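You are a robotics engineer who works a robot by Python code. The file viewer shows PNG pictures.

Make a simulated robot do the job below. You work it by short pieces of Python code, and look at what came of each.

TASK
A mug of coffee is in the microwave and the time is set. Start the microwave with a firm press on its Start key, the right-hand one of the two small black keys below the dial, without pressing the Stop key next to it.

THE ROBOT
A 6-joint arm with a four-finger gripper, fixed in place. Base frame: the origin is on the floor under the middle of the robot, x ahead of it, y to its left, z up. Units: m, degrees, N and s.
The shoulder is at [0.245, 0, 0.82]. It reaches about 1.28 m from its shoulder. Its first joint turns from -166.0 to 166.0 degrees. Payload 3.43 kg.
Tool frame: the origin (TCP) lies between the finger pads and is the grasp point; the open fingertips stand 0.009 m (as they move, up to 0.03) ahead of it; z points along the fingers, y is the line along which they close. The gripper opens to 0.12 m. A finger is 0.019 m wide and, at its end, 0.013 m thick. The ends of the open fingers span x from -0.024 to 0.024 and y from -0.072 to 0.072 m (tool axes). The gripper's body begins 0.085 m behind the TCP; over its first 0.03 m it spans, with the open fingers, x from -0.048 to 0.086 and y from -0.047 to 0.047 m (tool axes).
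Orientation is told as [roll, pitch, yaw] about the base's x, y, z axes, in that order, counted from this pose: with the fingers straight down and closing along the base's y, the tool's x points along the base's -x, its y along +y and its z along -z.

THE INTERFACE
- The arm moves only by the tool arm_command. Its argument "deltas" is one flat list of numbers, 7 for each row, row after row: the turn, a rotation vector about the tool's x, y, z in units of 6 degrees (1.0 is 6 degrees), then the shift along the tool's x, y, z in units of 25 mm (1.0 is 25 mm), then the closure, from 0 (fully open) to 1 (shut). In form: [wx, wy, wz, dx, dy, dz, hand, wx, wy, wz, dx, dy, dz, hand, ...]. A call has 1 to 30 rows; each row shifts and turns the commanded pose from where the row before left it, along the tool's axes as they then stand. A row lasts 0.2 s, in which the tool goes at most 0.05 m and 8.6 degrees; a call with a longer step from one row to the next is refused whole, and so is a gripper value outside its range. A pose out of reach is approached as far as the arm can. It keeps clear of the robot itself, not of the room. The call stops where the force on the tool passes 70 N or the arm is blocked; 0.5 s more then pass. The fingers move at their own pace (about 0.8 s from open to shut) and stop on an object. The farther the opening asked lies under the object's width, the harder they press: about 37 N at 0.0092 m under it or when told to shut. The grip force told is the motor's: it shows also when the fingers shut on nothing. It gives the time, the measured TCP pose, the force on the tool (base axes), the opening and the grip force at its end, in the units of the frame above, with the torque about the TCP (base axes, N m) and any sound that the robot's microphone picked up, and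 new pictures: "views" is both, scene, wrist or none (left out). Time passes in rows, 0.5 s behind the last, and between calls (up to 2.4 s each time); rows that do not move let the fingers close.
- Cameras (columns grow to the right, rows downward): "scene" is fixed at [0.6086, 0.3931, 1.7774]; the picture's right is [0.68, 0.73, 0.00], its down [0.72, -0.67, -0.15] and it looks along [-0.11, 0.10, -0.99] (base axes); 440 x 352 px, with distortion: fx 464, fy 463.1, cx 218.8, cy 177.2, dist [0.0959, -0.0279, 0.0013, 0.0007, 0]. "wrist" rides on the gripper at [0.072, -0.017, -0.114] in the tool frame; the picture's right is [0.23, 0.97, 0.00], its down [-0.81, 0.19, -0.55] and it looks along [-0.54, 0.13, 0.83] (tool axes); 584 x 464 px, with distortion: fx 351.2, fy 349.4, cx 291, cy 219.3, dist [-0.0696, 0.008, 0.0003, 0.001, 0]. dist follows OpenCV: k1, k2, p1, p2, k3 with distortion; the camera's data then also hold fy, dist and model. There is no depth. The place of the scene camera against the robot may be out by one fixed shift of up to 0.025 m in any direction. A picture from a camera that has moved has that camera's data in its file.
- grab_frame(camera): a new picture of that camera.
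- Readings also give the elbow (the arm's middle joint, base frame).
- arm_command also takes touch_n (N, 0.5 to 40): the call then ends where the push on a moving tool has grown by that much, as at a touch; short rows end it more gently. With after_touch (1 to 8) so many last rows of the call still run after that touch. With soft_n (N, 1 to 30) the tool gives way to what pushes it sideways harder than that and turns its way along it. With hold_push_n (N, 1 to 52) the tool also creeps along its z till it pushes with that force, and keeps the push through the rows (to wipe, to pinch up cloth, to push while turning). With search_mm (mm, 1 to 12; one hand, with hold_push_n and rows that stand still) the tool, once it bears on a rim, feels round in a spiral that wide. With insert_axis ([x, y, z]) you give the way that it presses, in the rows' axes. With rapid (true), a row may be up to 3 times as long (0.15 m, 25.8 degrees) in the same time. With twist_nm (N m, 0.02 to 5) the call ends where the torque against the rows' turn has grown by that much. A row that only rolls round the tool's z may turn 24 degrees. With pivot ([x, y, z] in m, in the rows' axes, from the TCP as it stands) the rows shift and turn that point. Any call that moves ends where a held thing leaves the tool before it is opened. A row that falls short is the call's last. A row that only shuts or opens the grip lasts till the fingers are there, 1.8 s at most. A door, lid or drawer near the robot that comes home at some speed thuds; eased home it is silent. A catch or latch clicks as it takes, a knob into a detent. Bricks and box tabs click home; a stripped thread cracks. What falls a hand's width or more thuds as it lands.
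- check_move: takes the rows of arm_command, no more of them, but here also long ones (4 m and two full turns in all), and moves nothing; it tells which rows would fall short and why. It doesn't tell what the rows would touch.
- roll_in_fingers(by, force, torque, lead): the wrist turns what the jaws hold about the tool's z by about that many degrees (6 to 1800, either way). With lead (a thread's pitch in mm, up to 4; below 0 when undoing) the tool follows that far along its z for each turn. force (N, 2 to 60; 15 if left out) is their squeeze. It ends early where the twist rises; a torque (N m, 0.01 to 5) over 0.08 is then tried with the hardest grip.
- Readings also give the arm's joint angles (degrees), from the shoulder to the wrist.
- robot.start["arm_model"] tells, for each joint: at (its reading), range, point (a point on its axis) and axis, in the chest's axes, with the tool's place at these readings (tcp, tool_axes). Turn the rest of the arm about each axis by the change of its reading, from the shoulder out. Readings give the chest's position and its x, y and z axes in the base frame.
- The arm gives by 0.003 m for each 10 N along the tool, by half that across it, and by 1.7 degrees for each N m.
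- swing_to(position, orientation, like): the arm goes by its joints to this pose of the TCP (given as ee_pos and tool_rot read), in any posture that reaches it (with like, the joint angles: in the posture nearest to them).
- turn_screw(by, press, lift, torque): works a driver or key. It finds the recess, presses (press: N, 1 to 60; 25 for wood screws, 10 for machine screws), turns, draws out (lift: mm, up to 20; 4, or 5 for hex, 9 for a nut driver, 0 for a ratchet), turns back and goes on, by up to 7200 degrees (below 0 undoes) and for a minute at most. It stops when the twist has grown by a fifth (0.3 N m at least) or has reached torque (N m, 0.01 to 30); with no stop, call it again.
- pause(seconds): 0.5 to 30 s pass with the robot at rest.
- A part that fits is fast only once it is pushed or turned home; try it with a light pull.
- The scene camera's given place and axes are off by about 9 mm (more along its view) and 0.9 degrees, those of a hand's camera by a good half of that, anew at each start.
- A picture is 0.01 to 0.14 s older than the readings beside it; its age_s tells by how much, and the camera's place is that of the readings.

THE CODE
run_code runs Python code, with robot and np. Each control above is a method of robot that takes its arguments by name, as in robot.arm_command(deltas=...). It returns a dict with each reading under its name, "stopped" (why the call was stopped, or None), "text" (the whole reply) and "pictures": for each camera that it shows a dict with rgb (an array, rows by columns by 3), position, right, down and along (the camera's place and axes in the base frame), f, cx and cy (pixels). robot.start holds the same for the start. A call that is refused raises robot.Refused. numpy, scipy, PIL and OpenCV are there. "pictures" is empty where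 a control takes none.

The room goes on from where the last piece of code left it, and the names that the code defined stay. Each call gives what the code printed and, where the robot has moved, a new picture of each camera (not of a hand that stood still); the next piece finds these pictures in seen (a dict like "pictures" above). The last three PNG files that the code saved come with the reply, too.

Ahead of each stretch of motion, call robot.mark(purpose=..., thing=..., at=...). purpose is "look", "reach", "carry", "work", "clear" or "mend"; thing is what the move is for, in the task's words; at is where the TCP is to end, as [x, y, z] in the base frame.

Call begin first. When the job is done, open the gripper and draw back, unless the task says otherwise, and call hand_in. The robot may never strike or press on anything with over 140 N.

Request:
begin()

```text
The code runs in /workdir/runs/start0.
time: 0.0
ee_pos: [0.457, 0.1284, 1.1005]
tool_rot: [0.0, 0.0, 0.1]
wrist_force: [0.8, 0.5, -0.1]
torque: [0.01, -0.01, 0.01]
gripper_width: 0.1196
grasp_force: 0.0
joint angles: [-33.5, -35.8, 0.0, 73.7, -0.3, 89.3, 33.6]
elbow: [0.0014, -0.1597, 1.2248]
chest position: [0.2565, -0.0005, 0.8159]
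chest axes: [[0.9999, -0.0004, -0.0132], [0.0004, 1.0, 0.0], [0.0132, 0.0, 0.9999]]
at 0 s; pictures: scene, wrist
```

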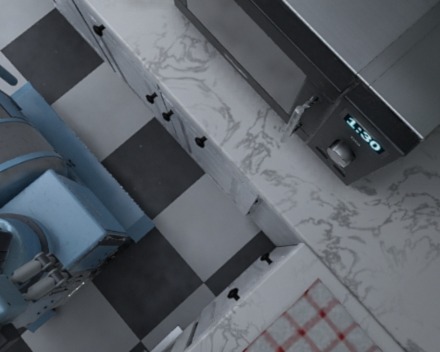

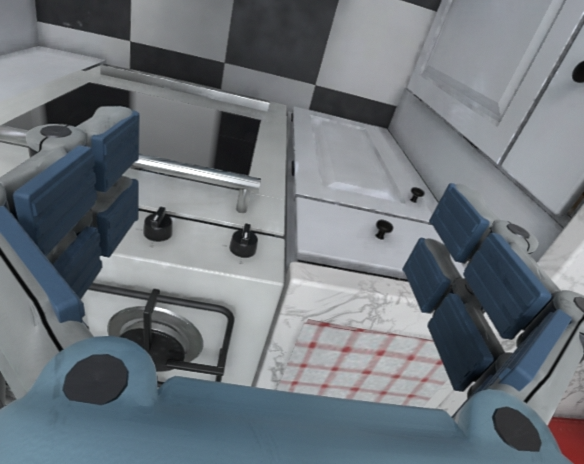

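```python
import cv2, numpy as np
from PIL import Image
s=robot.start
print({k:v for k,v in s.items() if k not in('pictures',)})
for n,p in s['pictures'].items():
    print(n,{k:v for k,v in p.items() if k!='rgb'})
im=s['pictures']['scene']['rgb']
Image.fromarray(im).resize((1320,1056),Image.LANCZOS).save('scene.png')
c=im[80:200,280:420].astype(float)
c=np.clip((c/255)**0.6*255*1.3,0,255).astype(np.uint8)
Image.fromarray(c).resize((1120,960),Image.BICUBIC).save('crop.png')
```

```text
{'stopped': None, 'text': 'time: 0.0\nee_pos: [0.457, 0.1284, 1.1005]\ntool_rot: [0.0, 0.0, 0.1]\nwrist_force: [0.8, 0.5, -0.1]\ntorque: [0.01, -0.01, 0.01]\ngripper_width: 0.1196\ngrasp_force: 0.0\njoint angles: [-33.5, -35.8, 0.0, 73.7, -0.3, 89.3, 33.6]\nelbow: [0.0014, -0.1597, 1.2248]\nchest position: [0.2565, -0.0005, 0.8159]\nchest axes: [[0.9999, -0.0004, -0.0132], [0.0004, 1.0, 0.0], [0.0132, 0.0, 0.9999]]', 'time': 0.0, 'ee_pos': [0.457, 0.1284, 1.1005], 'tool_rot': [0.0, 0.0, 0.1], 'wrist_force': [0.8, 0.5, -0.1], 'torque': [0.01, -0.01, 0.01], 'gripper_width': 0.1196, 'grasp_force': 0.0, 'joint angles': [-33.5, -35.8, 0.0, 73.7, -0.3, 89.3, 33.6], 'elbow': [0.0014, -0.1597, 1.2248], 'chest position': [0.2565, -0.0005, 0.8159], 'chest axes': [[0.9999, -0.0004, -0.0132], [0.0004, 1.0, 0.0], [0.0132, 0.0, 0.9999]], 'arm_model': {'at': [-33.53, -35.82, 0.0, 73.69, -0.34, 89.31, 33.55], 'range': [[-164.0, 164.0], [-52.0, 84.0], [0.0, 0.0], [28.0, 167.0], [-164.0, 164.0], [-115.0, 115.0], [-172.0, 172.0]], 'point': [[-0.0087, 0.0, -0.1566], [-0.0108, 0.0, 0.0034], [-0.0854, -0.0483, 0.1236], [-0.2592, -0.1611, 0.4041], [0.0926, 0.0732, 0.5328], [0.1759, 0.1284, 0.5339], [0.1777, 0.1285, 0.4689]], 'axis': [[0.0132, 0.0, -0.9999], [0.0, 0.0, 0.0], [0.0, 0.0, 0.0], [0.0, 0.0, 0.0], [0.8335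, 0.5524, 0.011], [-0.5523, 0.8335, -0.0132], [0.0265, 0.0017, -0.9997]], 'slides': [False, False, False, False, False, False, False], 'tcp': [0.1824, 0.1288, 0.291], 'tool_axes': [[-0.9997, 0.0003, -0.0265], [0.0002, 1.0, 0.0017], [0.0265, 0.0017, -0.9997]]}}
scene {'position': array([0.6086, 0.3931, 1.7774]), 'right': array([0.6807, 0.7326, 0.    ]), 'down': array([ 0.724 , -0.6727, -0.1524]), 'along': array([-0.1116,  0.1037, -0.9883]), 'f': 464.0, 'cx': 218.8, 'cy': 177.2, 'fy': 463.1, 'dist': array([ 0.0959, -0.0279,  0.0013,  0.0007,  0.    ]), 'model': 'radial', 'age_s': 0.047}
wrist {'position': array([0.3859, 0.1121, 1.2121]), 'right': array([-0.2297,  0.9733,  0.0026]), 'down': array([0.811 , 0.1899, 0.5534]), 'along': array([ 0.5381,  0.1292, -0.8329]), 'f': 351.2, 'cx': 291.0, 'cy': 219.3, 'fy': 349.4, 'dist': array([-0.0696,  0.008 ,  0.0003,  0.001 ,  0.    ]), 'model': 'radial', 'age_s': 0.04}
at 0 s; pictures: scene.png, crop.png
```

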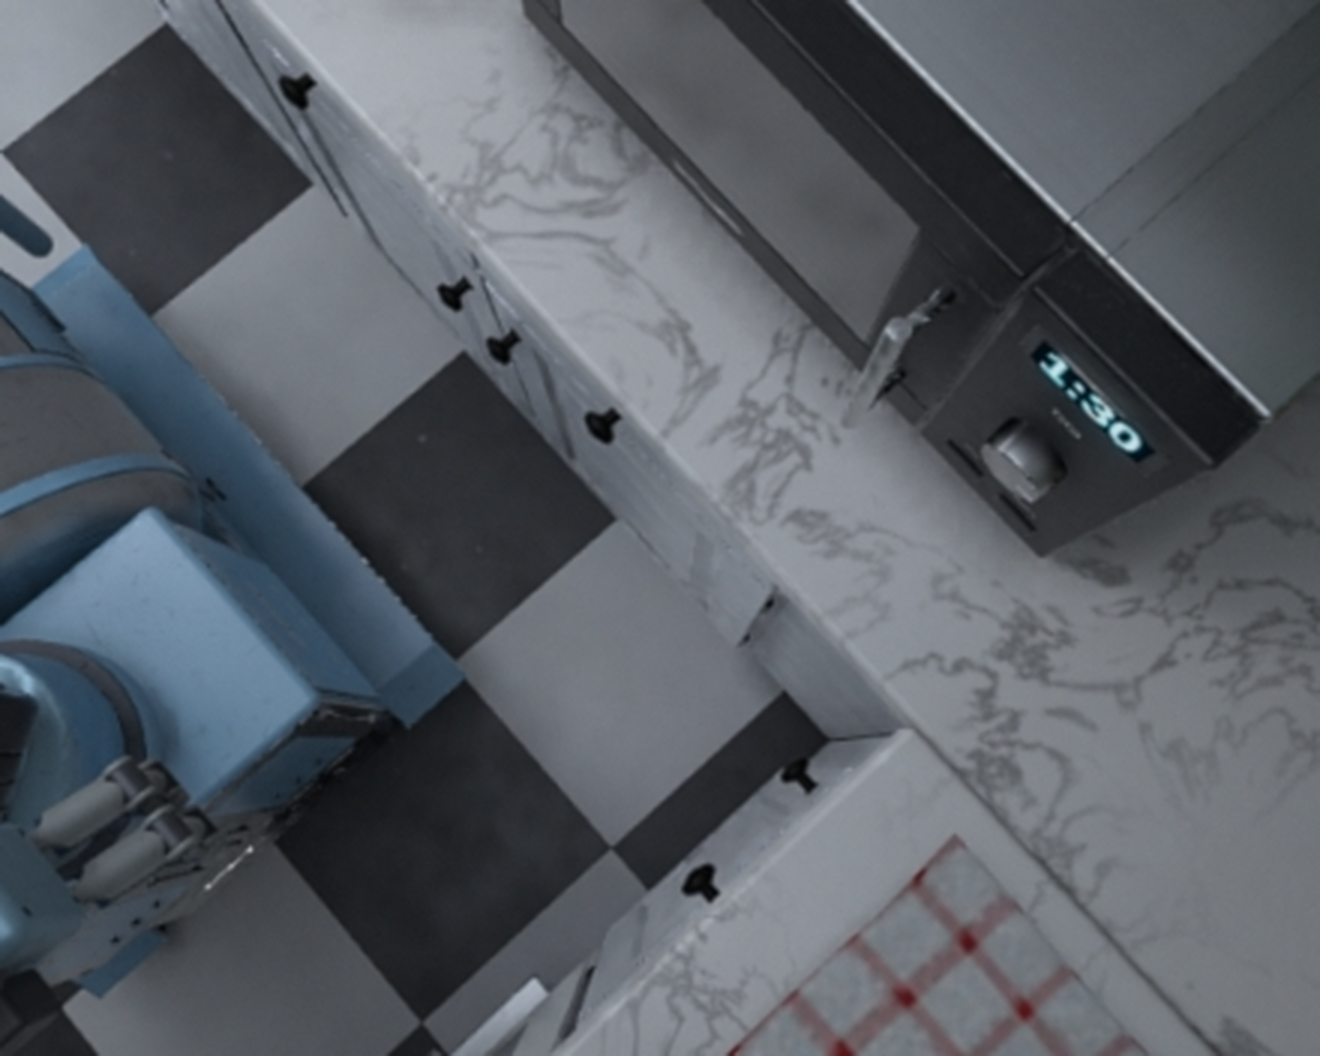

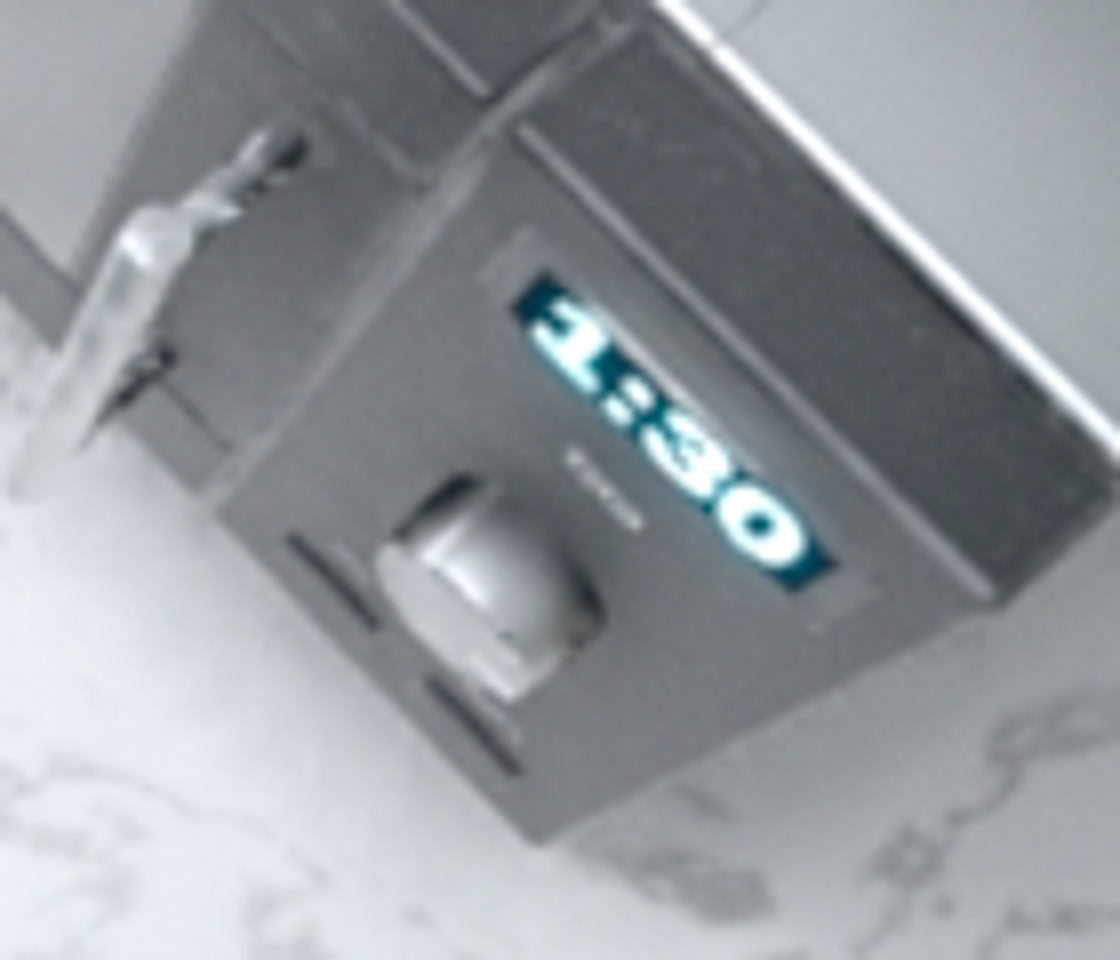

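```python
from scipy.spatial.transform import Rotation as Rot
np.set_printoptions(precision=4,suppress=True)
def ray(p,u,v):
    K=np.array([[p['f'],0,p['cx']],[0,p['fy'],p['cy']],[0,0,1]])
    x,y=cv2.undistortPoints(np.array([[[u,v]]],float),K,np.array(p['dist']))[0,0]
    d=x*np.array(p['right'])+y*np.array(p['down'])+np.array(p['along'])
    return np.array(p['position']),d/np.linalg.norm(d)
def proj(p,X):
    K=np.array([[p['f'],0,p['cx']],[0,p['fy'],p['cy']],[0,0,1]])
    R=np.array([p['right'],p['down'],p['along']])
    Xc=(np.atleast_2d(X)-p['position'])@R.T
    return cv2.projectPoints(Xc,np.zeros(3),np.zeros(3),K,np.array(p['dist']))[0][:,0]
def onpl(p,u,v,ax,val):
    o,d=ray(p,u,v); return o+d*(val-o[ax])/d[ax]
def tri(rs):
    A=np.zeros((3,3));b=np.zeros(3)
    for o,d in rs:
        M=np.eye(3)-np.outer(d,d);A+=M;b+=M@o
    X=np.linalg.solve(A,b)
    return X,[np.linalg.norm(np.cross(X-o,d)) for o,d in rs]
S0=s['pictures']['scene'];W0=s['pictures']['wrist']
print(tri([ray(S0,233,293),ray(W0,384,226)]))
print(tri([ray(S0,265,257.5),ray(W0,418,192)]))
for z in (0.88,0.9,0.92):
    print(z)
    for n,(u,v) in dict(corner=(303,244),edge1=(160,78),edge2=(87,0),edge3=(190,350),mwR=(347.3,185),mwM=(306.5,144),mwL=(175,5),towel=(318,279)).items():
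        print(' ',n,onpl(S0,u,v,2,z))
    print('  w',onpl(W0,291,264,2,z),onpl(W0,400,279,2,z),onpl(W0,305,320,2,z),onpl(W0,425,338,2,z))
Image.fromarray(W0['rgb']).resize((1168,928),Image.LANCZOS).save('w.png')
```

```text
(array([0.6982, 0.3536, 0.698 ]), [np.float64(0.005366073607454347), np.float64(0.005366073607454268)])
(array([0.7001, 0.4736, 0.526 ]), [np.float64(0.010317631146052976), np.float64(0.010317631146053226)])
0.88
  corner [0.7108 0.517  0.88  ]
  edge1 [0.2783 0.5384 0.88  ]
  edge2 [0.0555 0.5398 0.88  ]
  edge3 [0.7057 0.2309 0.88  ]
  mwR [0.6878 0.6592 0.88  ]
  mwM [0.5763 0.6591 0.88  ]
  mwL [0.1838 0.6651 0.88  ]
  towel [0.7756 0.4918 0.88  ]
  w [0.6657 0.179  0.88  ] [0.659  0.3223 0.88  ] [0.7632 0.2223 0.88  ] [0.7639 0.4088 0.88  ]
0.9
  corner [0.7085 0.5142 0.9   ]
  edge1 [0.2856 0.5351 0.9   ]
  edge2 [0.0678 0.5365 0.9   ]
  edge3 [0.7036 0.2345 0.9   ]
  mwR [0.6861 0.6533 0.9   ]
  mwM [0.577  0.6531 0.9   ]
  mwL [0.1933 0.659  0.9   ]
  towel [0.7719 0.4896 0.9   ]
  w [0.6488 0.175  0.9   ] [0.6426 0.3096 0.9   ] [0.7405 0.2157 0.9   ] [0.7412 0.391  0.9   ]
0.92
  corner [0.7062 0.5114 0.92  ]
  edge1 [0.293  0.5319 0.92  ]
  edge2 [0.0801 0.5333 0.92  ]
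  edge3 [0.7014 0.2382 0.92  ]
  mwR [0.6843 0.6474 0.92  ]
  mwM [0.5777 0.6472 0.92  ]
  mwL [0.2028 0.653  0.92  ]
  towel [0.7682 0.4874 0.92  ]
  w [0.632  0.1709 0.92  ] [0.6261 0.297  0.92  ] [0.7178 0.209  0.92  ] [0.7184 0.3731 0.92  ]
at 0 s; pictures: w.png
```

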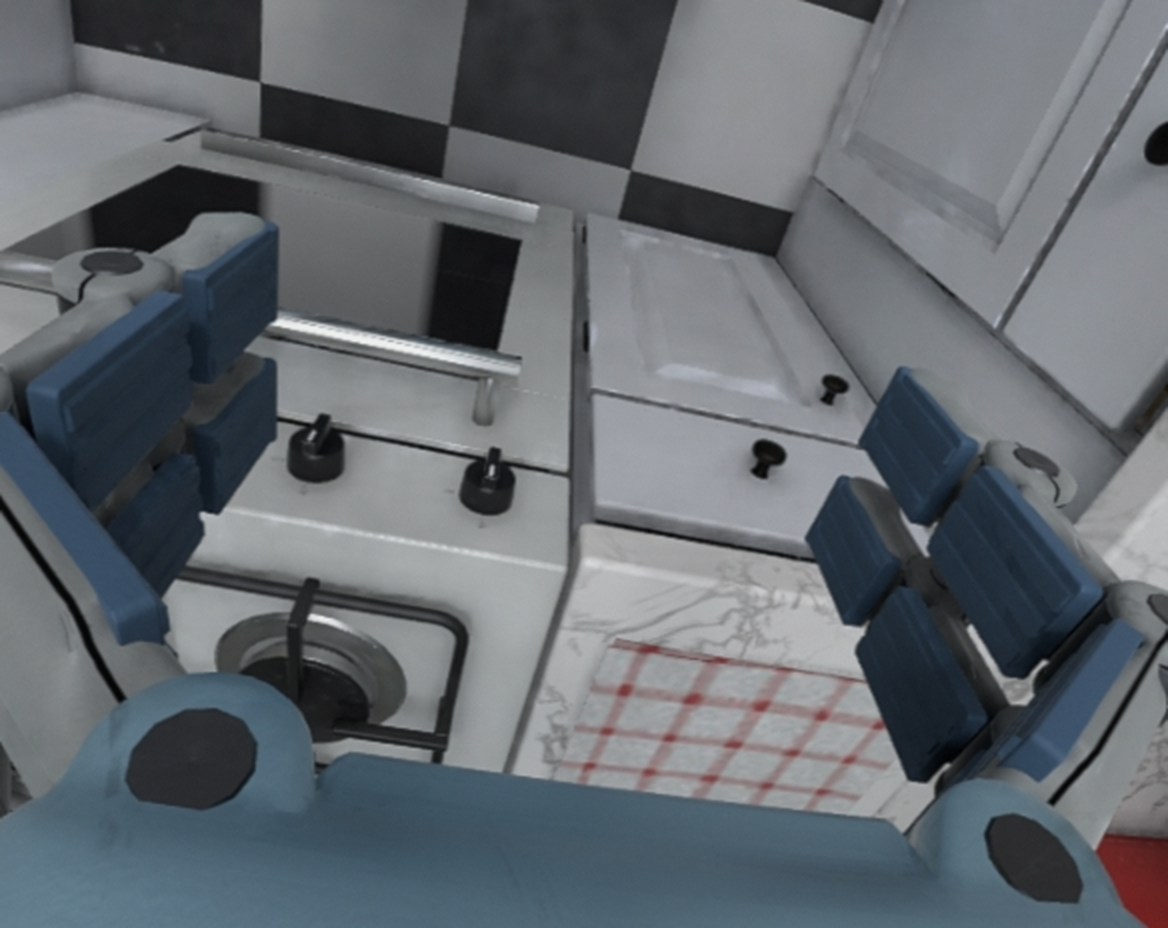

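```python
for z in (0.80,0.81,0.82,0.83):
    print(z,'scene edge',onpl(S0,190,350,2,z),onpl(S0,303,244,2,z),'towel',onpl(S0,318,279,2,z),onpl(S0,245,350,2,z))
    print('  w',onpl(W0,291,264,2,z),onpl(W0,400,279,2,z),onpl(W0,307,320,2,z),onpl(W0,425,338,2,z))
    print('  mw',onpl(S0,347.3,185.3,2,z),onpl(S0,306.5,144,2,z),onpl(S0,175,5,2,z),'edge',onpl(S0,160,78,2,z))
def cp(x,y): return (280+(x+.5)/8-.5,80+(y+.5)/8-.5)
pts=dict(startL=cp(428,680),startR=cp(522,775),stopL=cp(290,538),stopR=cp(380,630),botR=cp(540,845),topR=cp(995,605),dialbaseL=cp(470,478),dialbaseR=cp(603,615),dispL=cp(530,290),dispR=cp(815,578),h1=cp(295,150),h2=cp(168,357))
for y in (0.665,0.675):
    print(y)
    for n,(u,v) in pts.items(): print(' ',n,onpl(S0,u,v,1,y))
# rectified view of the panel
xs=np.arange(0.50,0.74,0.0003);zs=np.arange(1.10,0.78,-0.0003)
X,Z=np.meshgrid(xs,zs);P=np.c_[X.ravel(),np.full(X.size,0.672),Z.ravel()]
fr=[robot.grab_frame(camera='scene') for _ in range(6)]
avg=np.mean([f['pictures']['scene']['rgb'] for f in fr],0).astype(np.float32)
uv=proj(S0,P).reshape(*X.shape,2).astype(np.float32)
r=cv2.remap(avg,uv[...,0],uv[...,1],cv2.INTER_CUBIC)
Image.fromarray(np.clip((np.clip(r,0,255)/255)**0.6*255*1.3,0,255).astype(np.uint8)).save('rect.png')
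```

```text
0.8 scene edge [0.7144 0.2165 0.8   ] [0.7199 0.528  0.8   ] towel [0.7905 0.5007 0.8   ] [0.7889 0.2967 0.8   ]
  w [0.7331 0.1951 0.8   ] [0.7248 0.3729 0.8   ] [0.8533 0.2523 0.8   ] [0.855  0.4803 0.8   ]
  mw [0.6954 0.6825 0.8   ] [0.5734 0.6828 0.8   ] [0.146  0.6893 0.8   ] edge [0.2488 0.5513 0.8   ]
0.81 scene edge [0.7133 0.2183 0.81  ] [0.7187 0.5266 0.81  ] towel [0.7886 0.4996 0.81  ] [0.787  0.2976 0.81  ]
  w [0.7246 0.1931 0.81  ] [0.7166 0.3666 0.81  ] [0.842  0.2489 0.81  ] [0.8436 0.4714 0.81  ]
  mw [0.6945 0.6795 0.81  ] [0.5738 0.6798 0.81  ] [0.1507 0.6863 0.81  ] edge [0.2525 0.5497 0.81  ]
0.82 scene edge [0.7122 0.2201 0.82  ] [0.7176 0.5252 0.82  ] towel [0.7868 0.4985 0.82  ] [0.7852 0.2986 0.82  ]
  w [0.7162 0.1911 0.82  ] [0.7084 0.3603 0.82  ] [0.8306 0.2455 0.82  ] [0.8322 0.4625 0.82  ]
  mw [0.6936 0.6766 0.82  ] [0.5741 0.6768 0.82  ] [0.1554 0.6833 0.82  ] edge [0.2562 0.5481 0.82  ]
0.83 scene edge [0.7111 0.2219 0.83  ] [0.7165 0.5239 0.83  ] towel [0.7849 0.4974 0.83  ] [0.7833 0.2996 0.83  ]
  w [0.7078 0.1891 0.83  ] [0.7001 0.3539 0.83  ] [0.8193 0.2421 0.83  ] [0.8209 0.4535 0.83  ]
  mw [0.6927 0.6736 0.83  ] [0.5745 0.6739 0.83  ] [0.1602 0.6802 0.83  ] edge [0.2599 0.5465 0.83  ]
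0.665
  startL [0.6405 0.665  0.8893]
  startR [0.6721 0.665  0.8889]
  stopL [0.5929 0.665  0.8911]
  stopR [0.6239 0.665  0.8903]
  botR [0.6897 0.665  0.8585]
  topR [0.6869 0.665  1.1472]
  dialbaseL [0.6114 0.665  1.01  ]
  dialbaseR [0.6511 0.665  1.0079]
  dispL [0.5932 0.665  1.1041]
  dispR [0.6671 0.665  1.1011]
  h1 [0.5412 0.665  1.0714]
  h2 [0.5428 0.665  0.923 ]
0.675
  startL [0.6416 0.675  0.8566]
  startR [0.6745 0.675  0.8562]
  stopL [0.5924 0.675  0.8585]
  stopR [0.6244 0.675  0.8577]
  botR [0.6927 0.675  0.8247]
  topR [0.6898 0.675  1.124 ]
  dialbaseL [0.6115 0.675  0.9818]
  dialbaseR [0.6526 0.675  0.9796]
  dispL [0.5926 0.675  1.0793]
  dispR [0.6693 0.675  1.0762]
  h1 [0.5387 0.675  1.0455]
  h2 [0.5404 0.675  0.8916]
at 0 s; pictures: rect.png
```

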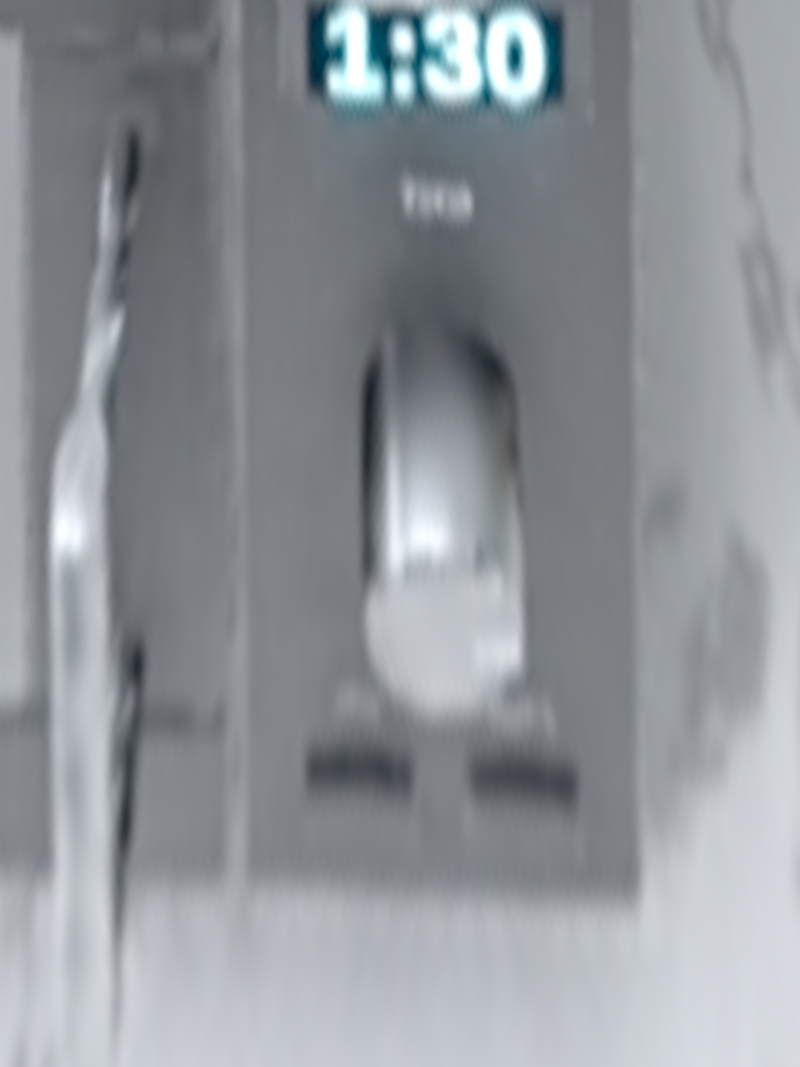

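```python
from scipy.spatial.transform import Slerp
R0=np.diag([-1.,1,-1])
def Rof(rpy): return Rot.from_euler('xyz',rpy,degrees=True).as_matrix()@R0
def rows_to(p0,Ra,p1,Rb,n,h0,h1,ease=True):
    t=np.linspace(0,1,n+1)
    u=0.5*t+0.5*(3*t**2-2*t**3) if ease else t
    Rs=Slerp([0,1],Rot.from_matrix([Ra,Rb]))(u).as_matrix()
    ps=np.array(p0)+np.outer(u,np.array(p1)-np.array(p0))
    out=[]
    for i in range(n):
        w=Rot.from_matrix(Rs[i].T@Rs[i+1]).as_rotvec(degrees=True)/6
        d=Rs[i].T@(ps[i+1]-ps[i])/0.025
        out+=list(w)+list(d)+[h0+(h1-h0)*min(1,t[i+1]*1.6)]
    return [float(x) for x in out]
Rp=Rof([66,0,-12]);print(Rp)
p1=np.array([0.650,0.50,0.935])
rows=rows_to(s['ee_pos'],Rof(s['tool_rot']),p1,Rp,13,0,1)
print(np.array(rows).reshape(-1,7))
print(robot.check_move(deltas=rows+rows_to(p1,Rp,[0.668,0.65,0.885],Rp,5,1,1))['text'])
```

```text
[[-0.9781  0.0846  0.1899]
 [ 0.2079  0.3978  0.8936]
 [ 0.      0.9135 -0.4067]]
[[-0.5137 -0.0544  0.0838 -0.3631  0.6962  0.3104  0.1231]
 [-0.6783 -0.0719  0.1107 -0.469   0.9     0.4614  0.2462]
 [-0.8129 -0.0862  0.1327 -0.5454  1.043   0.6326  0.3692]
 [-0.9177 -0.0973  0.1498 -0.5927  1.1205  0.8174  0.4923]
 [-0.9925 -0.1052  0.162  -0.6131  1.131   1.0031  0.6154]
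 [-1.0374 -0.1099  0.1693 -0.6094  1.0772  1.1729  0.7385]
 [-1.0523 -0.1115  0.1717 -0.5855  0.9675  1.3088  0.8615]
 [-1.0374 -0.1099  0.1693 -0.5455  0.8158  1.3943  0.9846]
 [-0.9925 -0.1052  0.162  -0.4935  0.6399  1.4171  1.    ]
 [-0.9177 -0.0973  0.1498 -0.4326  0.4598  1.3699  1.    ]
 [-0.8129 -0.0862  0.1327 -0.3651  0.2947  1.2511  1.    ]
 [-0.6783 -0.0719  0.1107 -0.2923  0.1603  1.0639  1.    ]
 [-0.5137 -0.0544  0.0838 -0.2142  0.0664  0.814   1.    ]]
every row is in reach
at 0 s; pictures: scene, wrist
```

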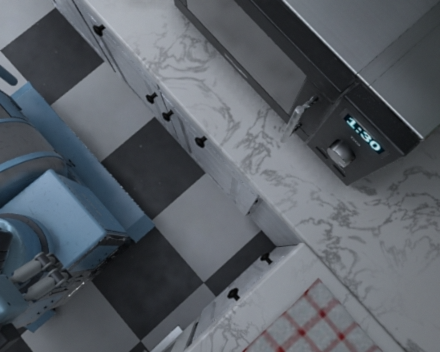

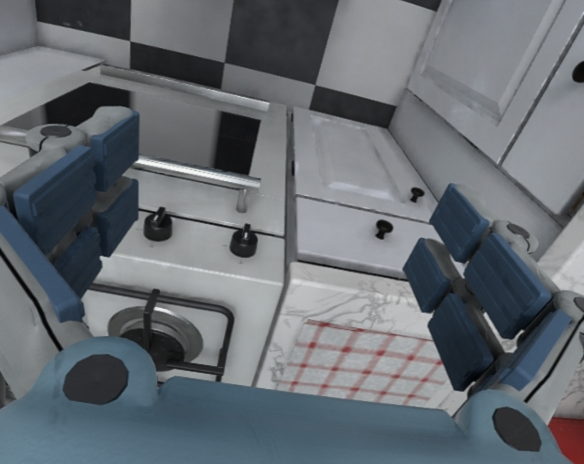

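```python
robot.mark(purpose='reach',thing='Start key',at=p1.tolist())
r1=robot.arm_command(deltas=rows)
print(r1['text'])
```

```text
time: 3.9
ee_pos: [0.6483, 0.4996, 0.9359]
tool_rot: [66.1, -0.1, -12.1]
wrist_force: [-0.3, 0.4, -0.7]
torque: [0.02, -0.01, -0.06]
gripper_width: 0.0
grasp_force: 30.6
joint angles: [-39.6, -0.1, 0.0, 128.6, 54.4, 43.8, 26.4]
elbow: [0.2427, -0.0008, 1.3192]
joints allow a turn about the tool's z of: [140.0, -200.0]
chest position: [0.2562, -0.0005, 0.8159]
chest axes: [[0.9999, -0.0003, -0.0132], [0.0003, 1.0, 0.0], [0.0132, 0.0, 0.9999]]
at 4 s; pictures: scene, wrist
```

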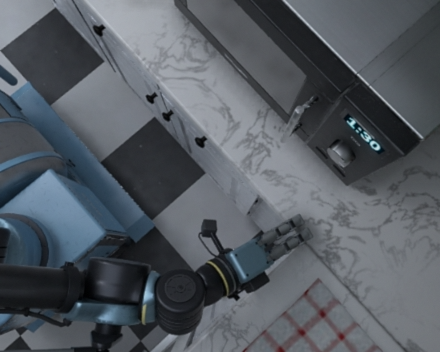

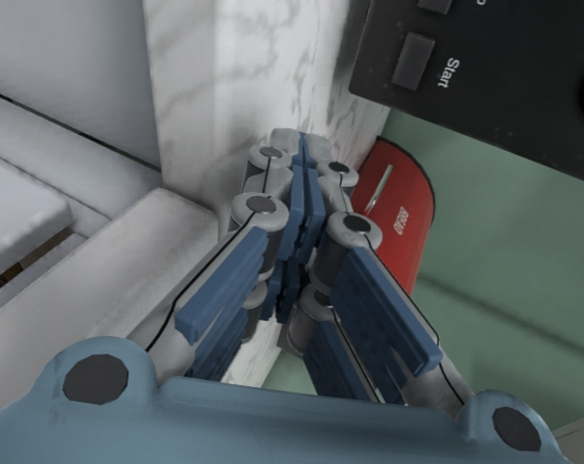

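```python
W1=seen['wrist'];S1=seen['scene']
def avgf(cam,n=5): return np.mean([robot.grab_frame(camera=cam)['pictures'][cam]['rgb'] for _ in range(n)],0)
aw=avgf('wrist');asn=avgf('scene')
def crop(im,x0,y0,x1,y1,k,name,g=0.7):
    c=np.clip((im[y0:y1,x0:x1]/255.)**g*255*1.1,0,255).astype(np.uint8)
    Image.fromarray(c).resize(((x1-x0)*k,(y1-y0)*k),Image.BICUBIC).save(name)
crop(aw,330,0,480,130,8,'a.png',0.55)
crop(aw,230,110,380,260,7,'b.png')
crop(asn,230,190,330,280,10,'c.png')
print({k:v for k,v in W1.items() if k!='rgb'})
```

```text
{'position': array([0.5557, 0.4082, 0.9662]), 'right': array([-0.1459,  0.435 ,  0.8885]), 'down': array([ 0.7015, -0.5878,  0.4029]), 'along': array([ 0.6976,  0.682 , -0.2194]), 'f': 351.2, 'cx': 291.0, 'cy': 219.3, 'fy': 349.4, 'dist': array([-0.0696,  0.008 ,  0.0003,  0.001 ,  0.    ]), 'model': 'radial', 'age_s': 0.043}
at 4 s; pictures: a.png, b.png, c.png
```

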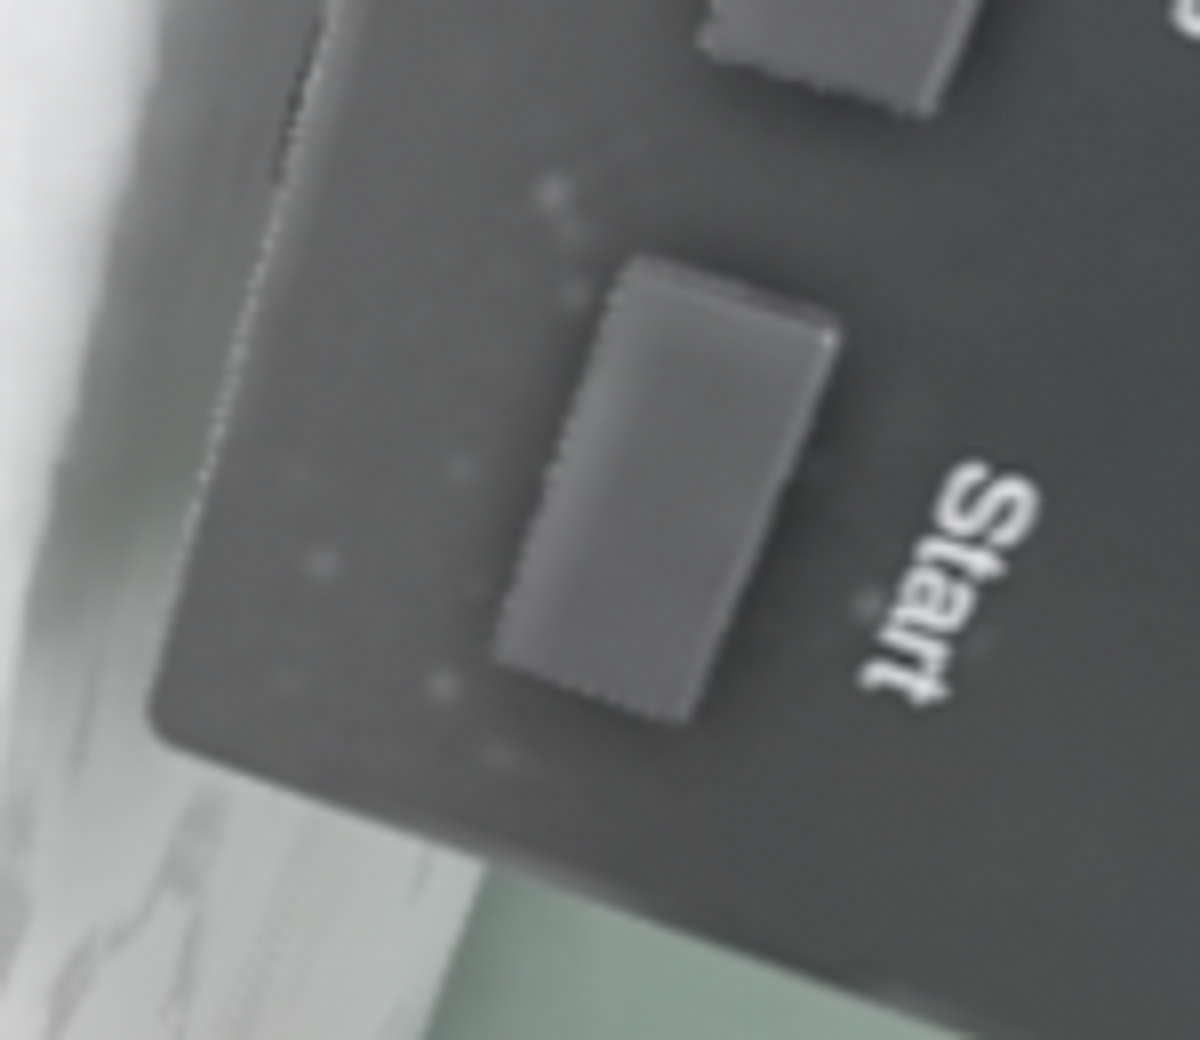

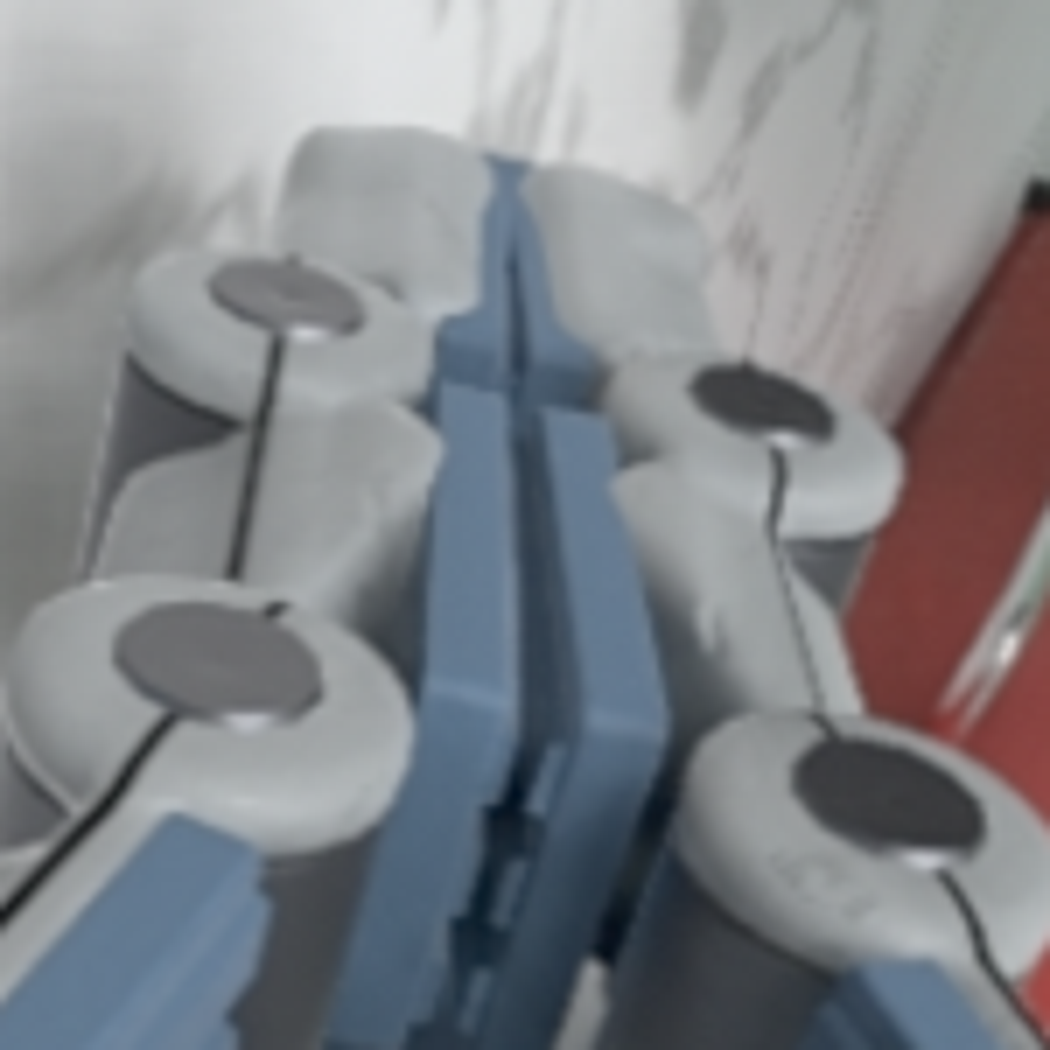

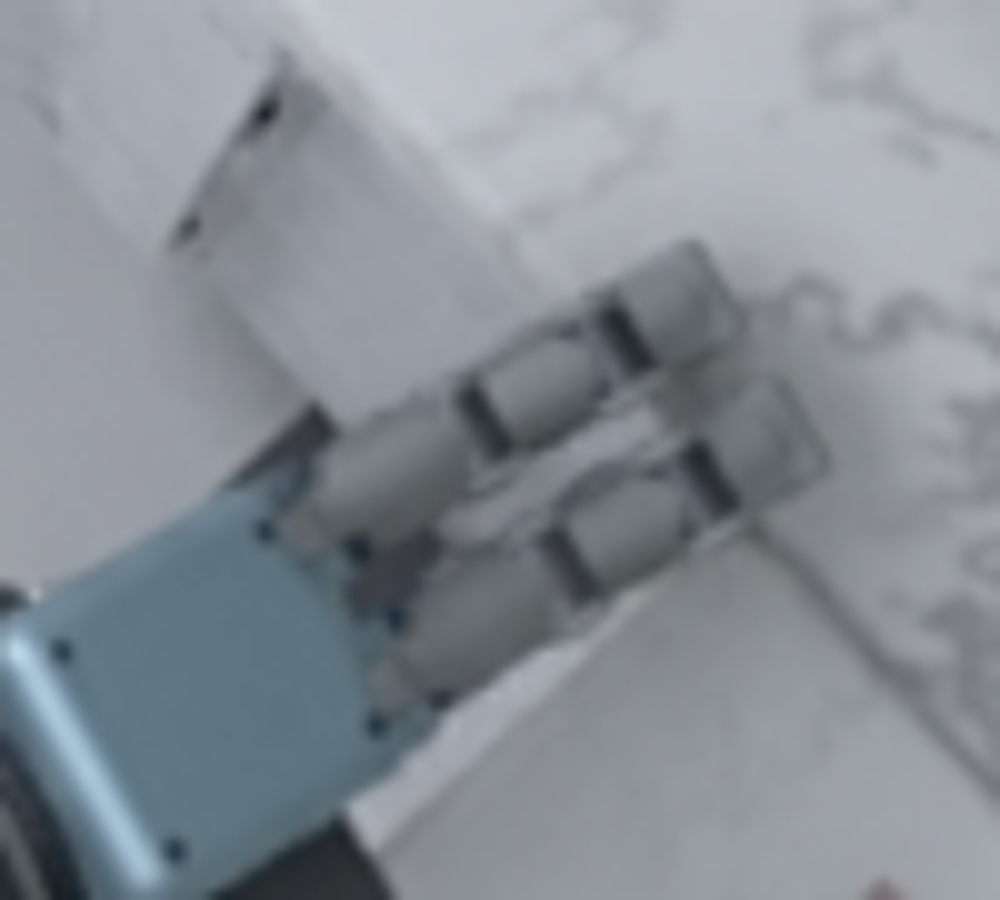

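```python
def c2(x0,y0,k): return lambda x,y:(x0+(x+.5)/k-.5,y0+(y+.5)/k-.5)
A=c2(330,0,8);B=c2(230,110,7);C=c2(230,190,10)
k1=dict(TL=A(838,340),TR=A(686,724),BR=A(492,655),BL=A(620,275),stopTR=A(932,118),stopBR=A(697,45),botR=A(145,735))
print('TL',tri([ray(W1,*k1['TL']),ray(S0,*cp(424,684))]))
print('TR',tri([ray(W1,*k1['TR']),ray(S0,*cp(518,779))]))
print('stopTR',tri([ray(W1,*k1['stopTR']),ray(S0,*cp(376,634))]))
print('botR',tri([ray(W1,*k1['botR']),ray(S0,*pts['botR'])]))
for y in (0.65,0.66,0.67):
    print(y,{n:onpl(W1,*uv,1,y) for n,uv in k1.items()})
Rt=Rof(r1['tool_rot']);pt=np.array(r1['ee_pos'])
def totool(p,Rt,pt):
    q=dict(p);q['position']=Rt.T@(p['position']-pt)
    for k in('right','down','along'):q[k]=Rt.T@p[k]
    return q
Wt=totool(W1,Rt,pt);St=totool(S1,Rt,pt)
print(Wt['position'])
for n,uv in dict(mid=B(507,157),up1=B(590,168),up2=B(690,210),lo1=B(420,128),lo2=B(310,130)).items():
    print(n,onpl(Wt,*uv,0,0.024),onpl(Wt,*uv,0,0.022))
for n,uv in dict(a=C(695,238),b=C(750,325),c=C(785,375),d=C(833,465)).items():
    print(n,onpl(St,*uv,1,0.004))
# open fingers at the start, for the hand camera's offset
W0t=totool(W0,Rof(s['tool_rot']),np.array(s['ee_pos']))
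for P in ([.024,-.06,.009],[.005,-.06,.009],[-.005,-.06,.009],[-.024,-.06,.009],[.024,.06,.009],[.005,.06,.009],[-.005,.06,.009],[-.024,.06,.009]): print(P,proj(W0t,np.array(P))*2+.5)
```

```text
TL (array([0.6248, 0.6471, 0.954 ]), [np.float64(0.013754721594606577), np.float64(0.013754721594606376)])
TR (array([0.6555, 0.6483, 0.9539]), [np.float64(0.012791582707213724), np.float64(0.012791582707213632)])
stopTR (array([0.609 , 0.6465, 0.9545]), [np.float64(0.014042196406935131), np.float64(0.014042196406935067)])
botR (array([0.6743, 0.6554, 0.9077]), [np.float64(0.01207770361348462), np.float64(0.01207770361348473)])
0.65 {'TL': array([0.6114, 0.65  , 0.9545]), 'TR': array([0.6426, 0.65  , 0.9545]), 'BR': array([0.6423, 0.65  , 0.9375]), 'BL': array([0.6115, 0.65  , 0.9372]), 'stopTR': array([0.5953, 0.65  , 0.9549]), 'stopBR': array([0.5951, 0.65  , 0.9371]), 'botR': array([0.6589, 0.65  , 0.9105])}
0.66 {'TL': array([0.6137, 0.66  , 0.954 ]), 'TR': array([0.6462, 0.66  , 0.954 ]), 'BR': array([0.6459, 0.66  , 0.9363]), 'BL': array([0.6138, 0.66  , 0.936 ]), 'stopTR': array([0.597 , 0.66  , 0.9544]), 'stopBR': array([0.5967, 0.66  , 0.9359]), 'botR': array([0.6632, 0.66  , 0.9082])}
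0.67 {'TL': array([0.616 , 0.67  , 0.9535]), 'TR': array([0.6498, 0.67  , 0.9536]), 'BR': array([0.6495, 0.67  , 0.9351]), 'BL': array([0.6161, 0.67  , 0.9348]), 'stopTR': array([0.5986, 0.67  , 0.9539]), 'stopBR': array([0.5983, 0.67  , 0.9347]), 'botR': array([0.6674, 0.67  , 0.9059])}
[ 0.0713 -0.0163 -0.1118]
mid [ 0.024  -0.0004  0.0283] [0.022  0.0003 0.0343]
up1 [0.024  0.0047 0.0298] [0.022  0.0056 0.0358]
up2 [0.024  0.0107 0.0265] [0.022  0.0118 0.0323]
lo1 [ 0.024  -0.0057  0.0299] [ 0.022  -0.0052  0.0359]
lo2 [ 0.024  -0.0121  0.0252] [ 0.022 -0.012  0.031]
a [-0.0035  0.004   0.0504]
b [-0.0221  0.004   0.0505]
c [-0.033   0.004   0.0511]
d [-0.0511  0.004   0.0495]
[0.024, -0.06, 0.009] [[275.2536 229.8737]]
[0.005, -0.06, 0.009] [[275.0442 326.624 ]]
[-0.005, -0.06, 0.009] [[275.2385 372.065 ]]
[-0.024, -0.06, 0.009] [[275.9981 449.4256]]
[0.024, 0.06, 0.009] [[904.8533 367.3056]]
[0.005, 0.06, 0.009] [[862.851  445.1569]]
[-0.005, 0.06, 0.009] [[842.7067 482.1042]]
[-0.024, 0.06, 0.009] [[807.7625 545.6125]]
at 4 s; pictures: none, as the robot has not moved
```

```python
obs=np.mean([onpl(St,*uv,1,0.004) for uv in (C(695,238),C(750,325),C(785,375),C(833,465))],0)
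sh=Rt@(np.array([0,0.004,0.030])-obs);print(sh)
Sc=dict(S0);Sc['position']=S0['position']+sh
print('TL',tri([ray(W1,*k1['TL']),ray(Sc,*cp(424,684))]))
print('TR',tri([ray(W1,*k1['TR']),ray(Sc,*cp(518,779))]))
print('stopTR',tri([ray(W1,*k1['stopTR']),ray(Sc,*cp(376,634))]))
print('botR',tri([ray(W1,*k1['botR']),ray(Sc,*pts['botR'])]))
print('counter corner',tri([ray(W1,217,212),ray(Sc,303,244)]))
for n,(u,v) in pts.items(): print(' ',n,onpl(Sc,u,v,1,0.641))
print('handle top',onpl(Sc,*cp(150,235),2,1.16))
print('dial edge',onpl(W1,580,92,1,0.641))
```

```text
[-0.0307 -0.0125  0.0082]
TL (array([0.6076, 0.6335, 0.9552]), [np.float64(5.7604109478862105e-05), np.float64(5.760410947884037e-05)])
TR (array([0.637 , 0.6335, 0.9553]), [np.float64(0.00031177236699748035), np.float64(0.00031177236699716625)])
stopTR (array([0.5924, 0.6337, 0.9556]), [np.float64(0.0002323474323209217), np.float64(0.00023234743232086318)])
botR (array([0.6546, 0.639 , 0.913 ]), [np.float64(0.0003364992575698899), np.float64(0.00033649925756979154)])
counter corner (array([0.6769, 0.506 , 0.8967]), [np.float64(0.0034359400375721457), np.float64(0.0034359400375722675)])
  startL [0.6084 0.641  0.9351]
  startR [0.6387 0.641  0.9348]
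  stopL [0.5629 0.641  0.9368]
  stopR [0.5925 0.641  0.9361]
  botR [0.6555 0.641  0.9057]
  topR [0.6528 0.641  1.1821]
  dialbaseL [0.5806 0.641  1.0507]
  dialbaseR [0.6185 0.641  1.0487]
  dispL [0.5631 0.641  1.1408]
  dispR [0.6339 0.641  1.138 ]
  h1 [0.5133 0.641  1.1096]
  h2 [0.5149 0.641  0.9674]
handle top [0.5119 0.5927 1.16  ]
dial edge [0.61   0.641  1.0382]
at 4 s; pictures: none, as the robot has not moved
```

```python
tip=np.array([0.022,0.007,0.029])
aim=np.array([0.619,0.6335,0.9475])
pc=aim-Rp@tip
p2=pc-[0,0.02,0]
robot.mark(purpose='reach',thing='Start key',at=p2.tolist())
r2=robot.arm_command(deltas=rows_to(pt,Rt,p2,Rt,6,1,1))
print(p2,r2['text'])
```

```text
[0.6344 0.5802 0.9529] time: 5.5
ee_pos: [0.6347, 0.5834, 0.9536]
tool_rot: [66.0, -0.1, -12.1]
wrist_force: [-0.6, 0.2, -0.2]
torque: [-0.01, 0.04, 0.02]
gripper_width: 0.0
grasp_force: 30.7
joint angles: [-48.2, 3.8, 0.0, 125.7, 48.0, 37.1, 34.7]
elbow: [0.2687, 0.0239, 1.317]
joints allow a turn about the tool's z of: [130.0, -200.0]
chest position: [0.2561, -0.0004, 0.8159]
chest axes: [[0.9999, -0.0003, -0.0132], [0.0003, 1.0, -0.0001], [0.0132, 0.0001, 0.9999]]
at 6 s; pictures: scene, wrist
```

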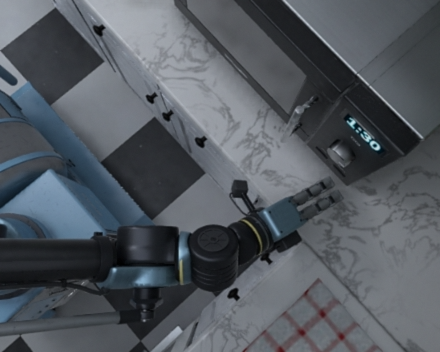

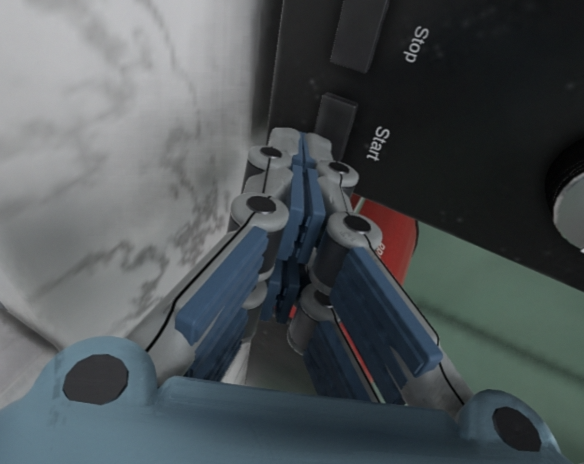

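```python
g=robot.grab_frame(camera='wrist');print(g['text'])
W2=g['pictures']['wrist'];aw2=avgf('wrist')
crop(aw2,280,50,400,180,8,'a.png',0.55)
K=np.array([[.6076,.6335,.9552],[.637,.6335,.9552],[.637,.6335,.939],[.6076,.6335,.939],[.5924,.6335,.9555],[.5924,.6335,.939],aim])
print((proj(W2,K)-[280,50]+.5)*8-.5)
print(W2['position'],seen['wrist']['position'])
```

```text
taken
[[616.9858 467.0991]
 [487.47   903.8029]
 [249.1054 809.1492]
 [345.6128 370.7766]
 [702.4418 198.1119]
 [405.1814 100.2773]
 [439.3411 602.5508]]
[0.5404 0.4897 0.9828] [0.5404 0.4897 0.9828]
at 6 s; pictures: a.png
```

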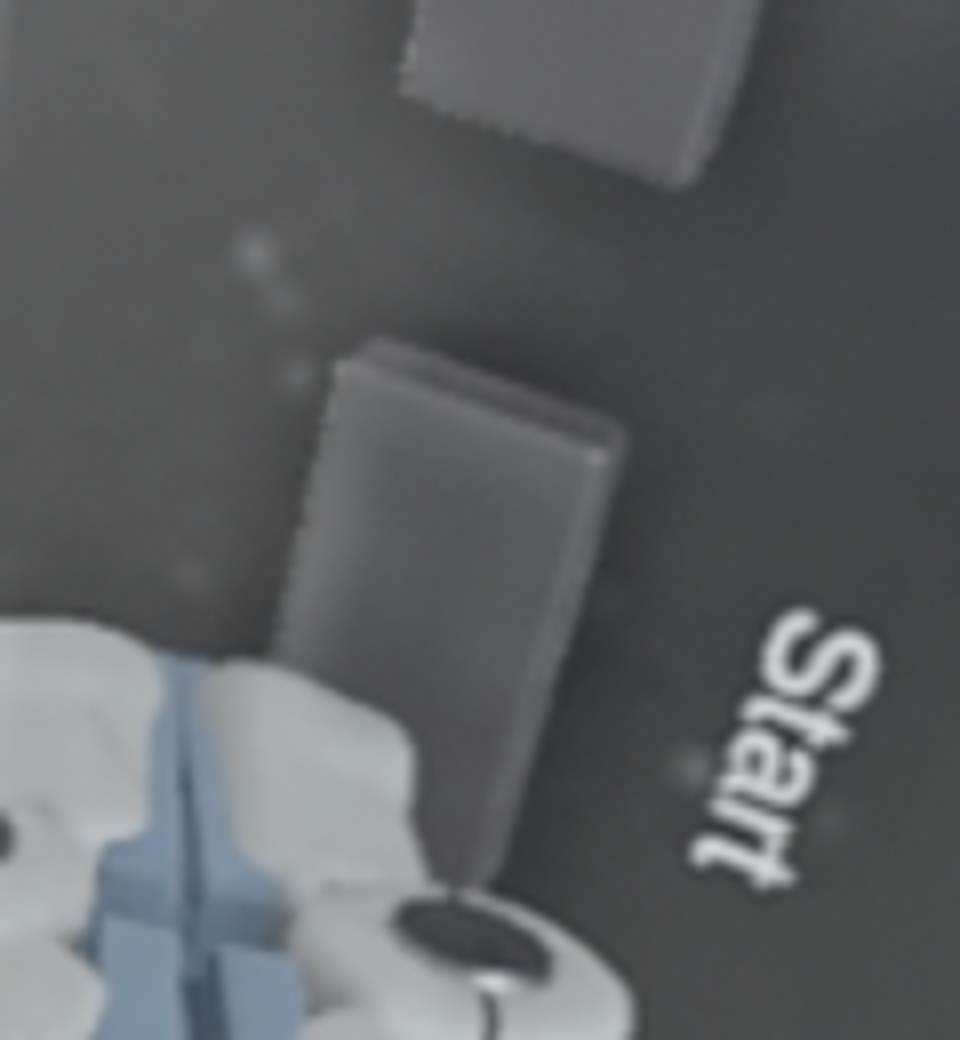

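```python
A2=c2(280,50,8)
for n,uv in dict(TL=A2(608,462),BL=A2(338,368),stopTR=A2(692,192),stopBR=A2(398,93)).items(): print(n,tri([ray(W1,*k1[n]),ray(W2,*uv)]))
R2=Rof(r2['tool_rot'])
def row(d): return [0.,0.,0.]+[float(x) for x in R2.T@np.array(d)/0.025]+[1.]
rows=row([-0.0002,0.004,-0.0003])*3+row([0,0.002,0])*3+row([0,0.0015,0])*9+row([0,0,0])+row([0,-0.008,0])+row([0,-0.012,0])+row([0,-0.008,0])
robot.mark(purpose='work',thing='Start key',at=(pc+[0,0.003,0]).tolist())
r3=robot.arm_command(deltas=rows,touch_n=14,after_touch=4)
print(r3['text'])
```

```text
TL (array([0.6072, 0.6325, 0.9551]), [np.float64(0.0002727476055201213), np.float64(0.00027274760551997454)])
BL (array([0.6073, 0.6324, 0.9391]), [np.float64(0.0003070257064037444), np.float64(0.0003070257064041347)])
stopTR (array([0.5923, 0.6328, 0.9554]), [np.float64(0.0004081479357500516), np.float64(0.0004081479357501769)])
stopBR (array([0.592 , 0.6327, 0.939 ]), [np.float64(0.0002838928080395574), np.float64(0.00028389280803934)])
time: 9.8
ee_pos: [0.6346, 0.5749, 0.9518]
tool_rot: [66.1, -0.1, -12.1]
wrist_force: [0.6, 0.3, 0.3]
torque: [-0.04, 0.0, 0.0]
gripper_width: 0.0
grasp_force: 30.7
joint angles: [-47.4, 3.2, 0.0, 125.9, 48.8, 37.7, 33.7]
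elbow: [0.2633, 0.0184, 1.3167]
joints allow a turn about the tool's z of: [140.0, -200.0]
a touch in row 12; it went on from row 16
chest position: [0.2562, -0.0004, 0.8159]
chest axes: [[0.9999, -0.0001, -0.0133], [0.0001, 1.0, 0.0], [0.0133, 0.0, 0.9999]]
heard: click
at 10 s; pictures: scene, wrist
```

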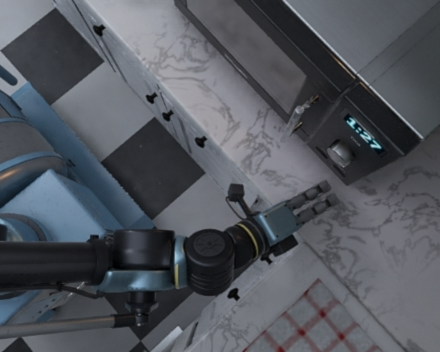

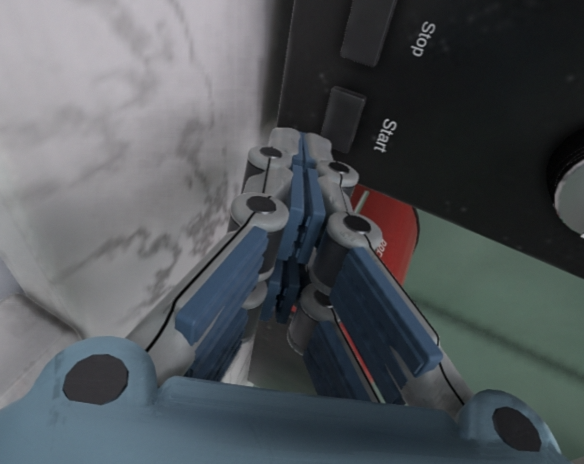

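```python
R3=Rof(r3['tool_rot']);p4=[0.615,0.44,1.05]
rows=np.array(rows_to(r3['ee_pos'],R3,p4,R3,7,1,1)).reshape(-1,7)
rows[:,6]=[1,1,0.8,0.55,0.3,0.05,0]
robot.mark(purpose='clear',thing='Start key',at=p4)
r4=robot.arm_command(deltas=rows.ravel().tolist())
print(r4['text'])
crop(robot.grab_frame(camera='scene')['pictures']['scene']['rgb'],240,40,430,200,5,'a.png')
```

```text
time: 12.7
ee_pos: [0.6144, 0.4401, 1.0497]
tool_rot: [65.9, -0.1, -12.4]
wrist_force: [0.3, -0.4, -0.1]
torque: [-0.01, 0.01, -0.02]
gripper_width: 0.12
grasp_force: 0.0
joint angles: [-36.0, -16.3, 0.0, 108.7, 56.2, 46.6, 23.8]
elbow: [0.1315, -0.0826, 1.2995]
joints allow a turn about the tool's z of: [150.0, -190.0]
chest position: [0.2562, -0.0004, 0.8159]
chest axes: [[0.9999, -0.0001, -0.0133], [0.0001, 1.0, 0.0], [0.0133, 0.0, 0.9999]]
at 14 s; pictures: scene, wrist, a.png
```

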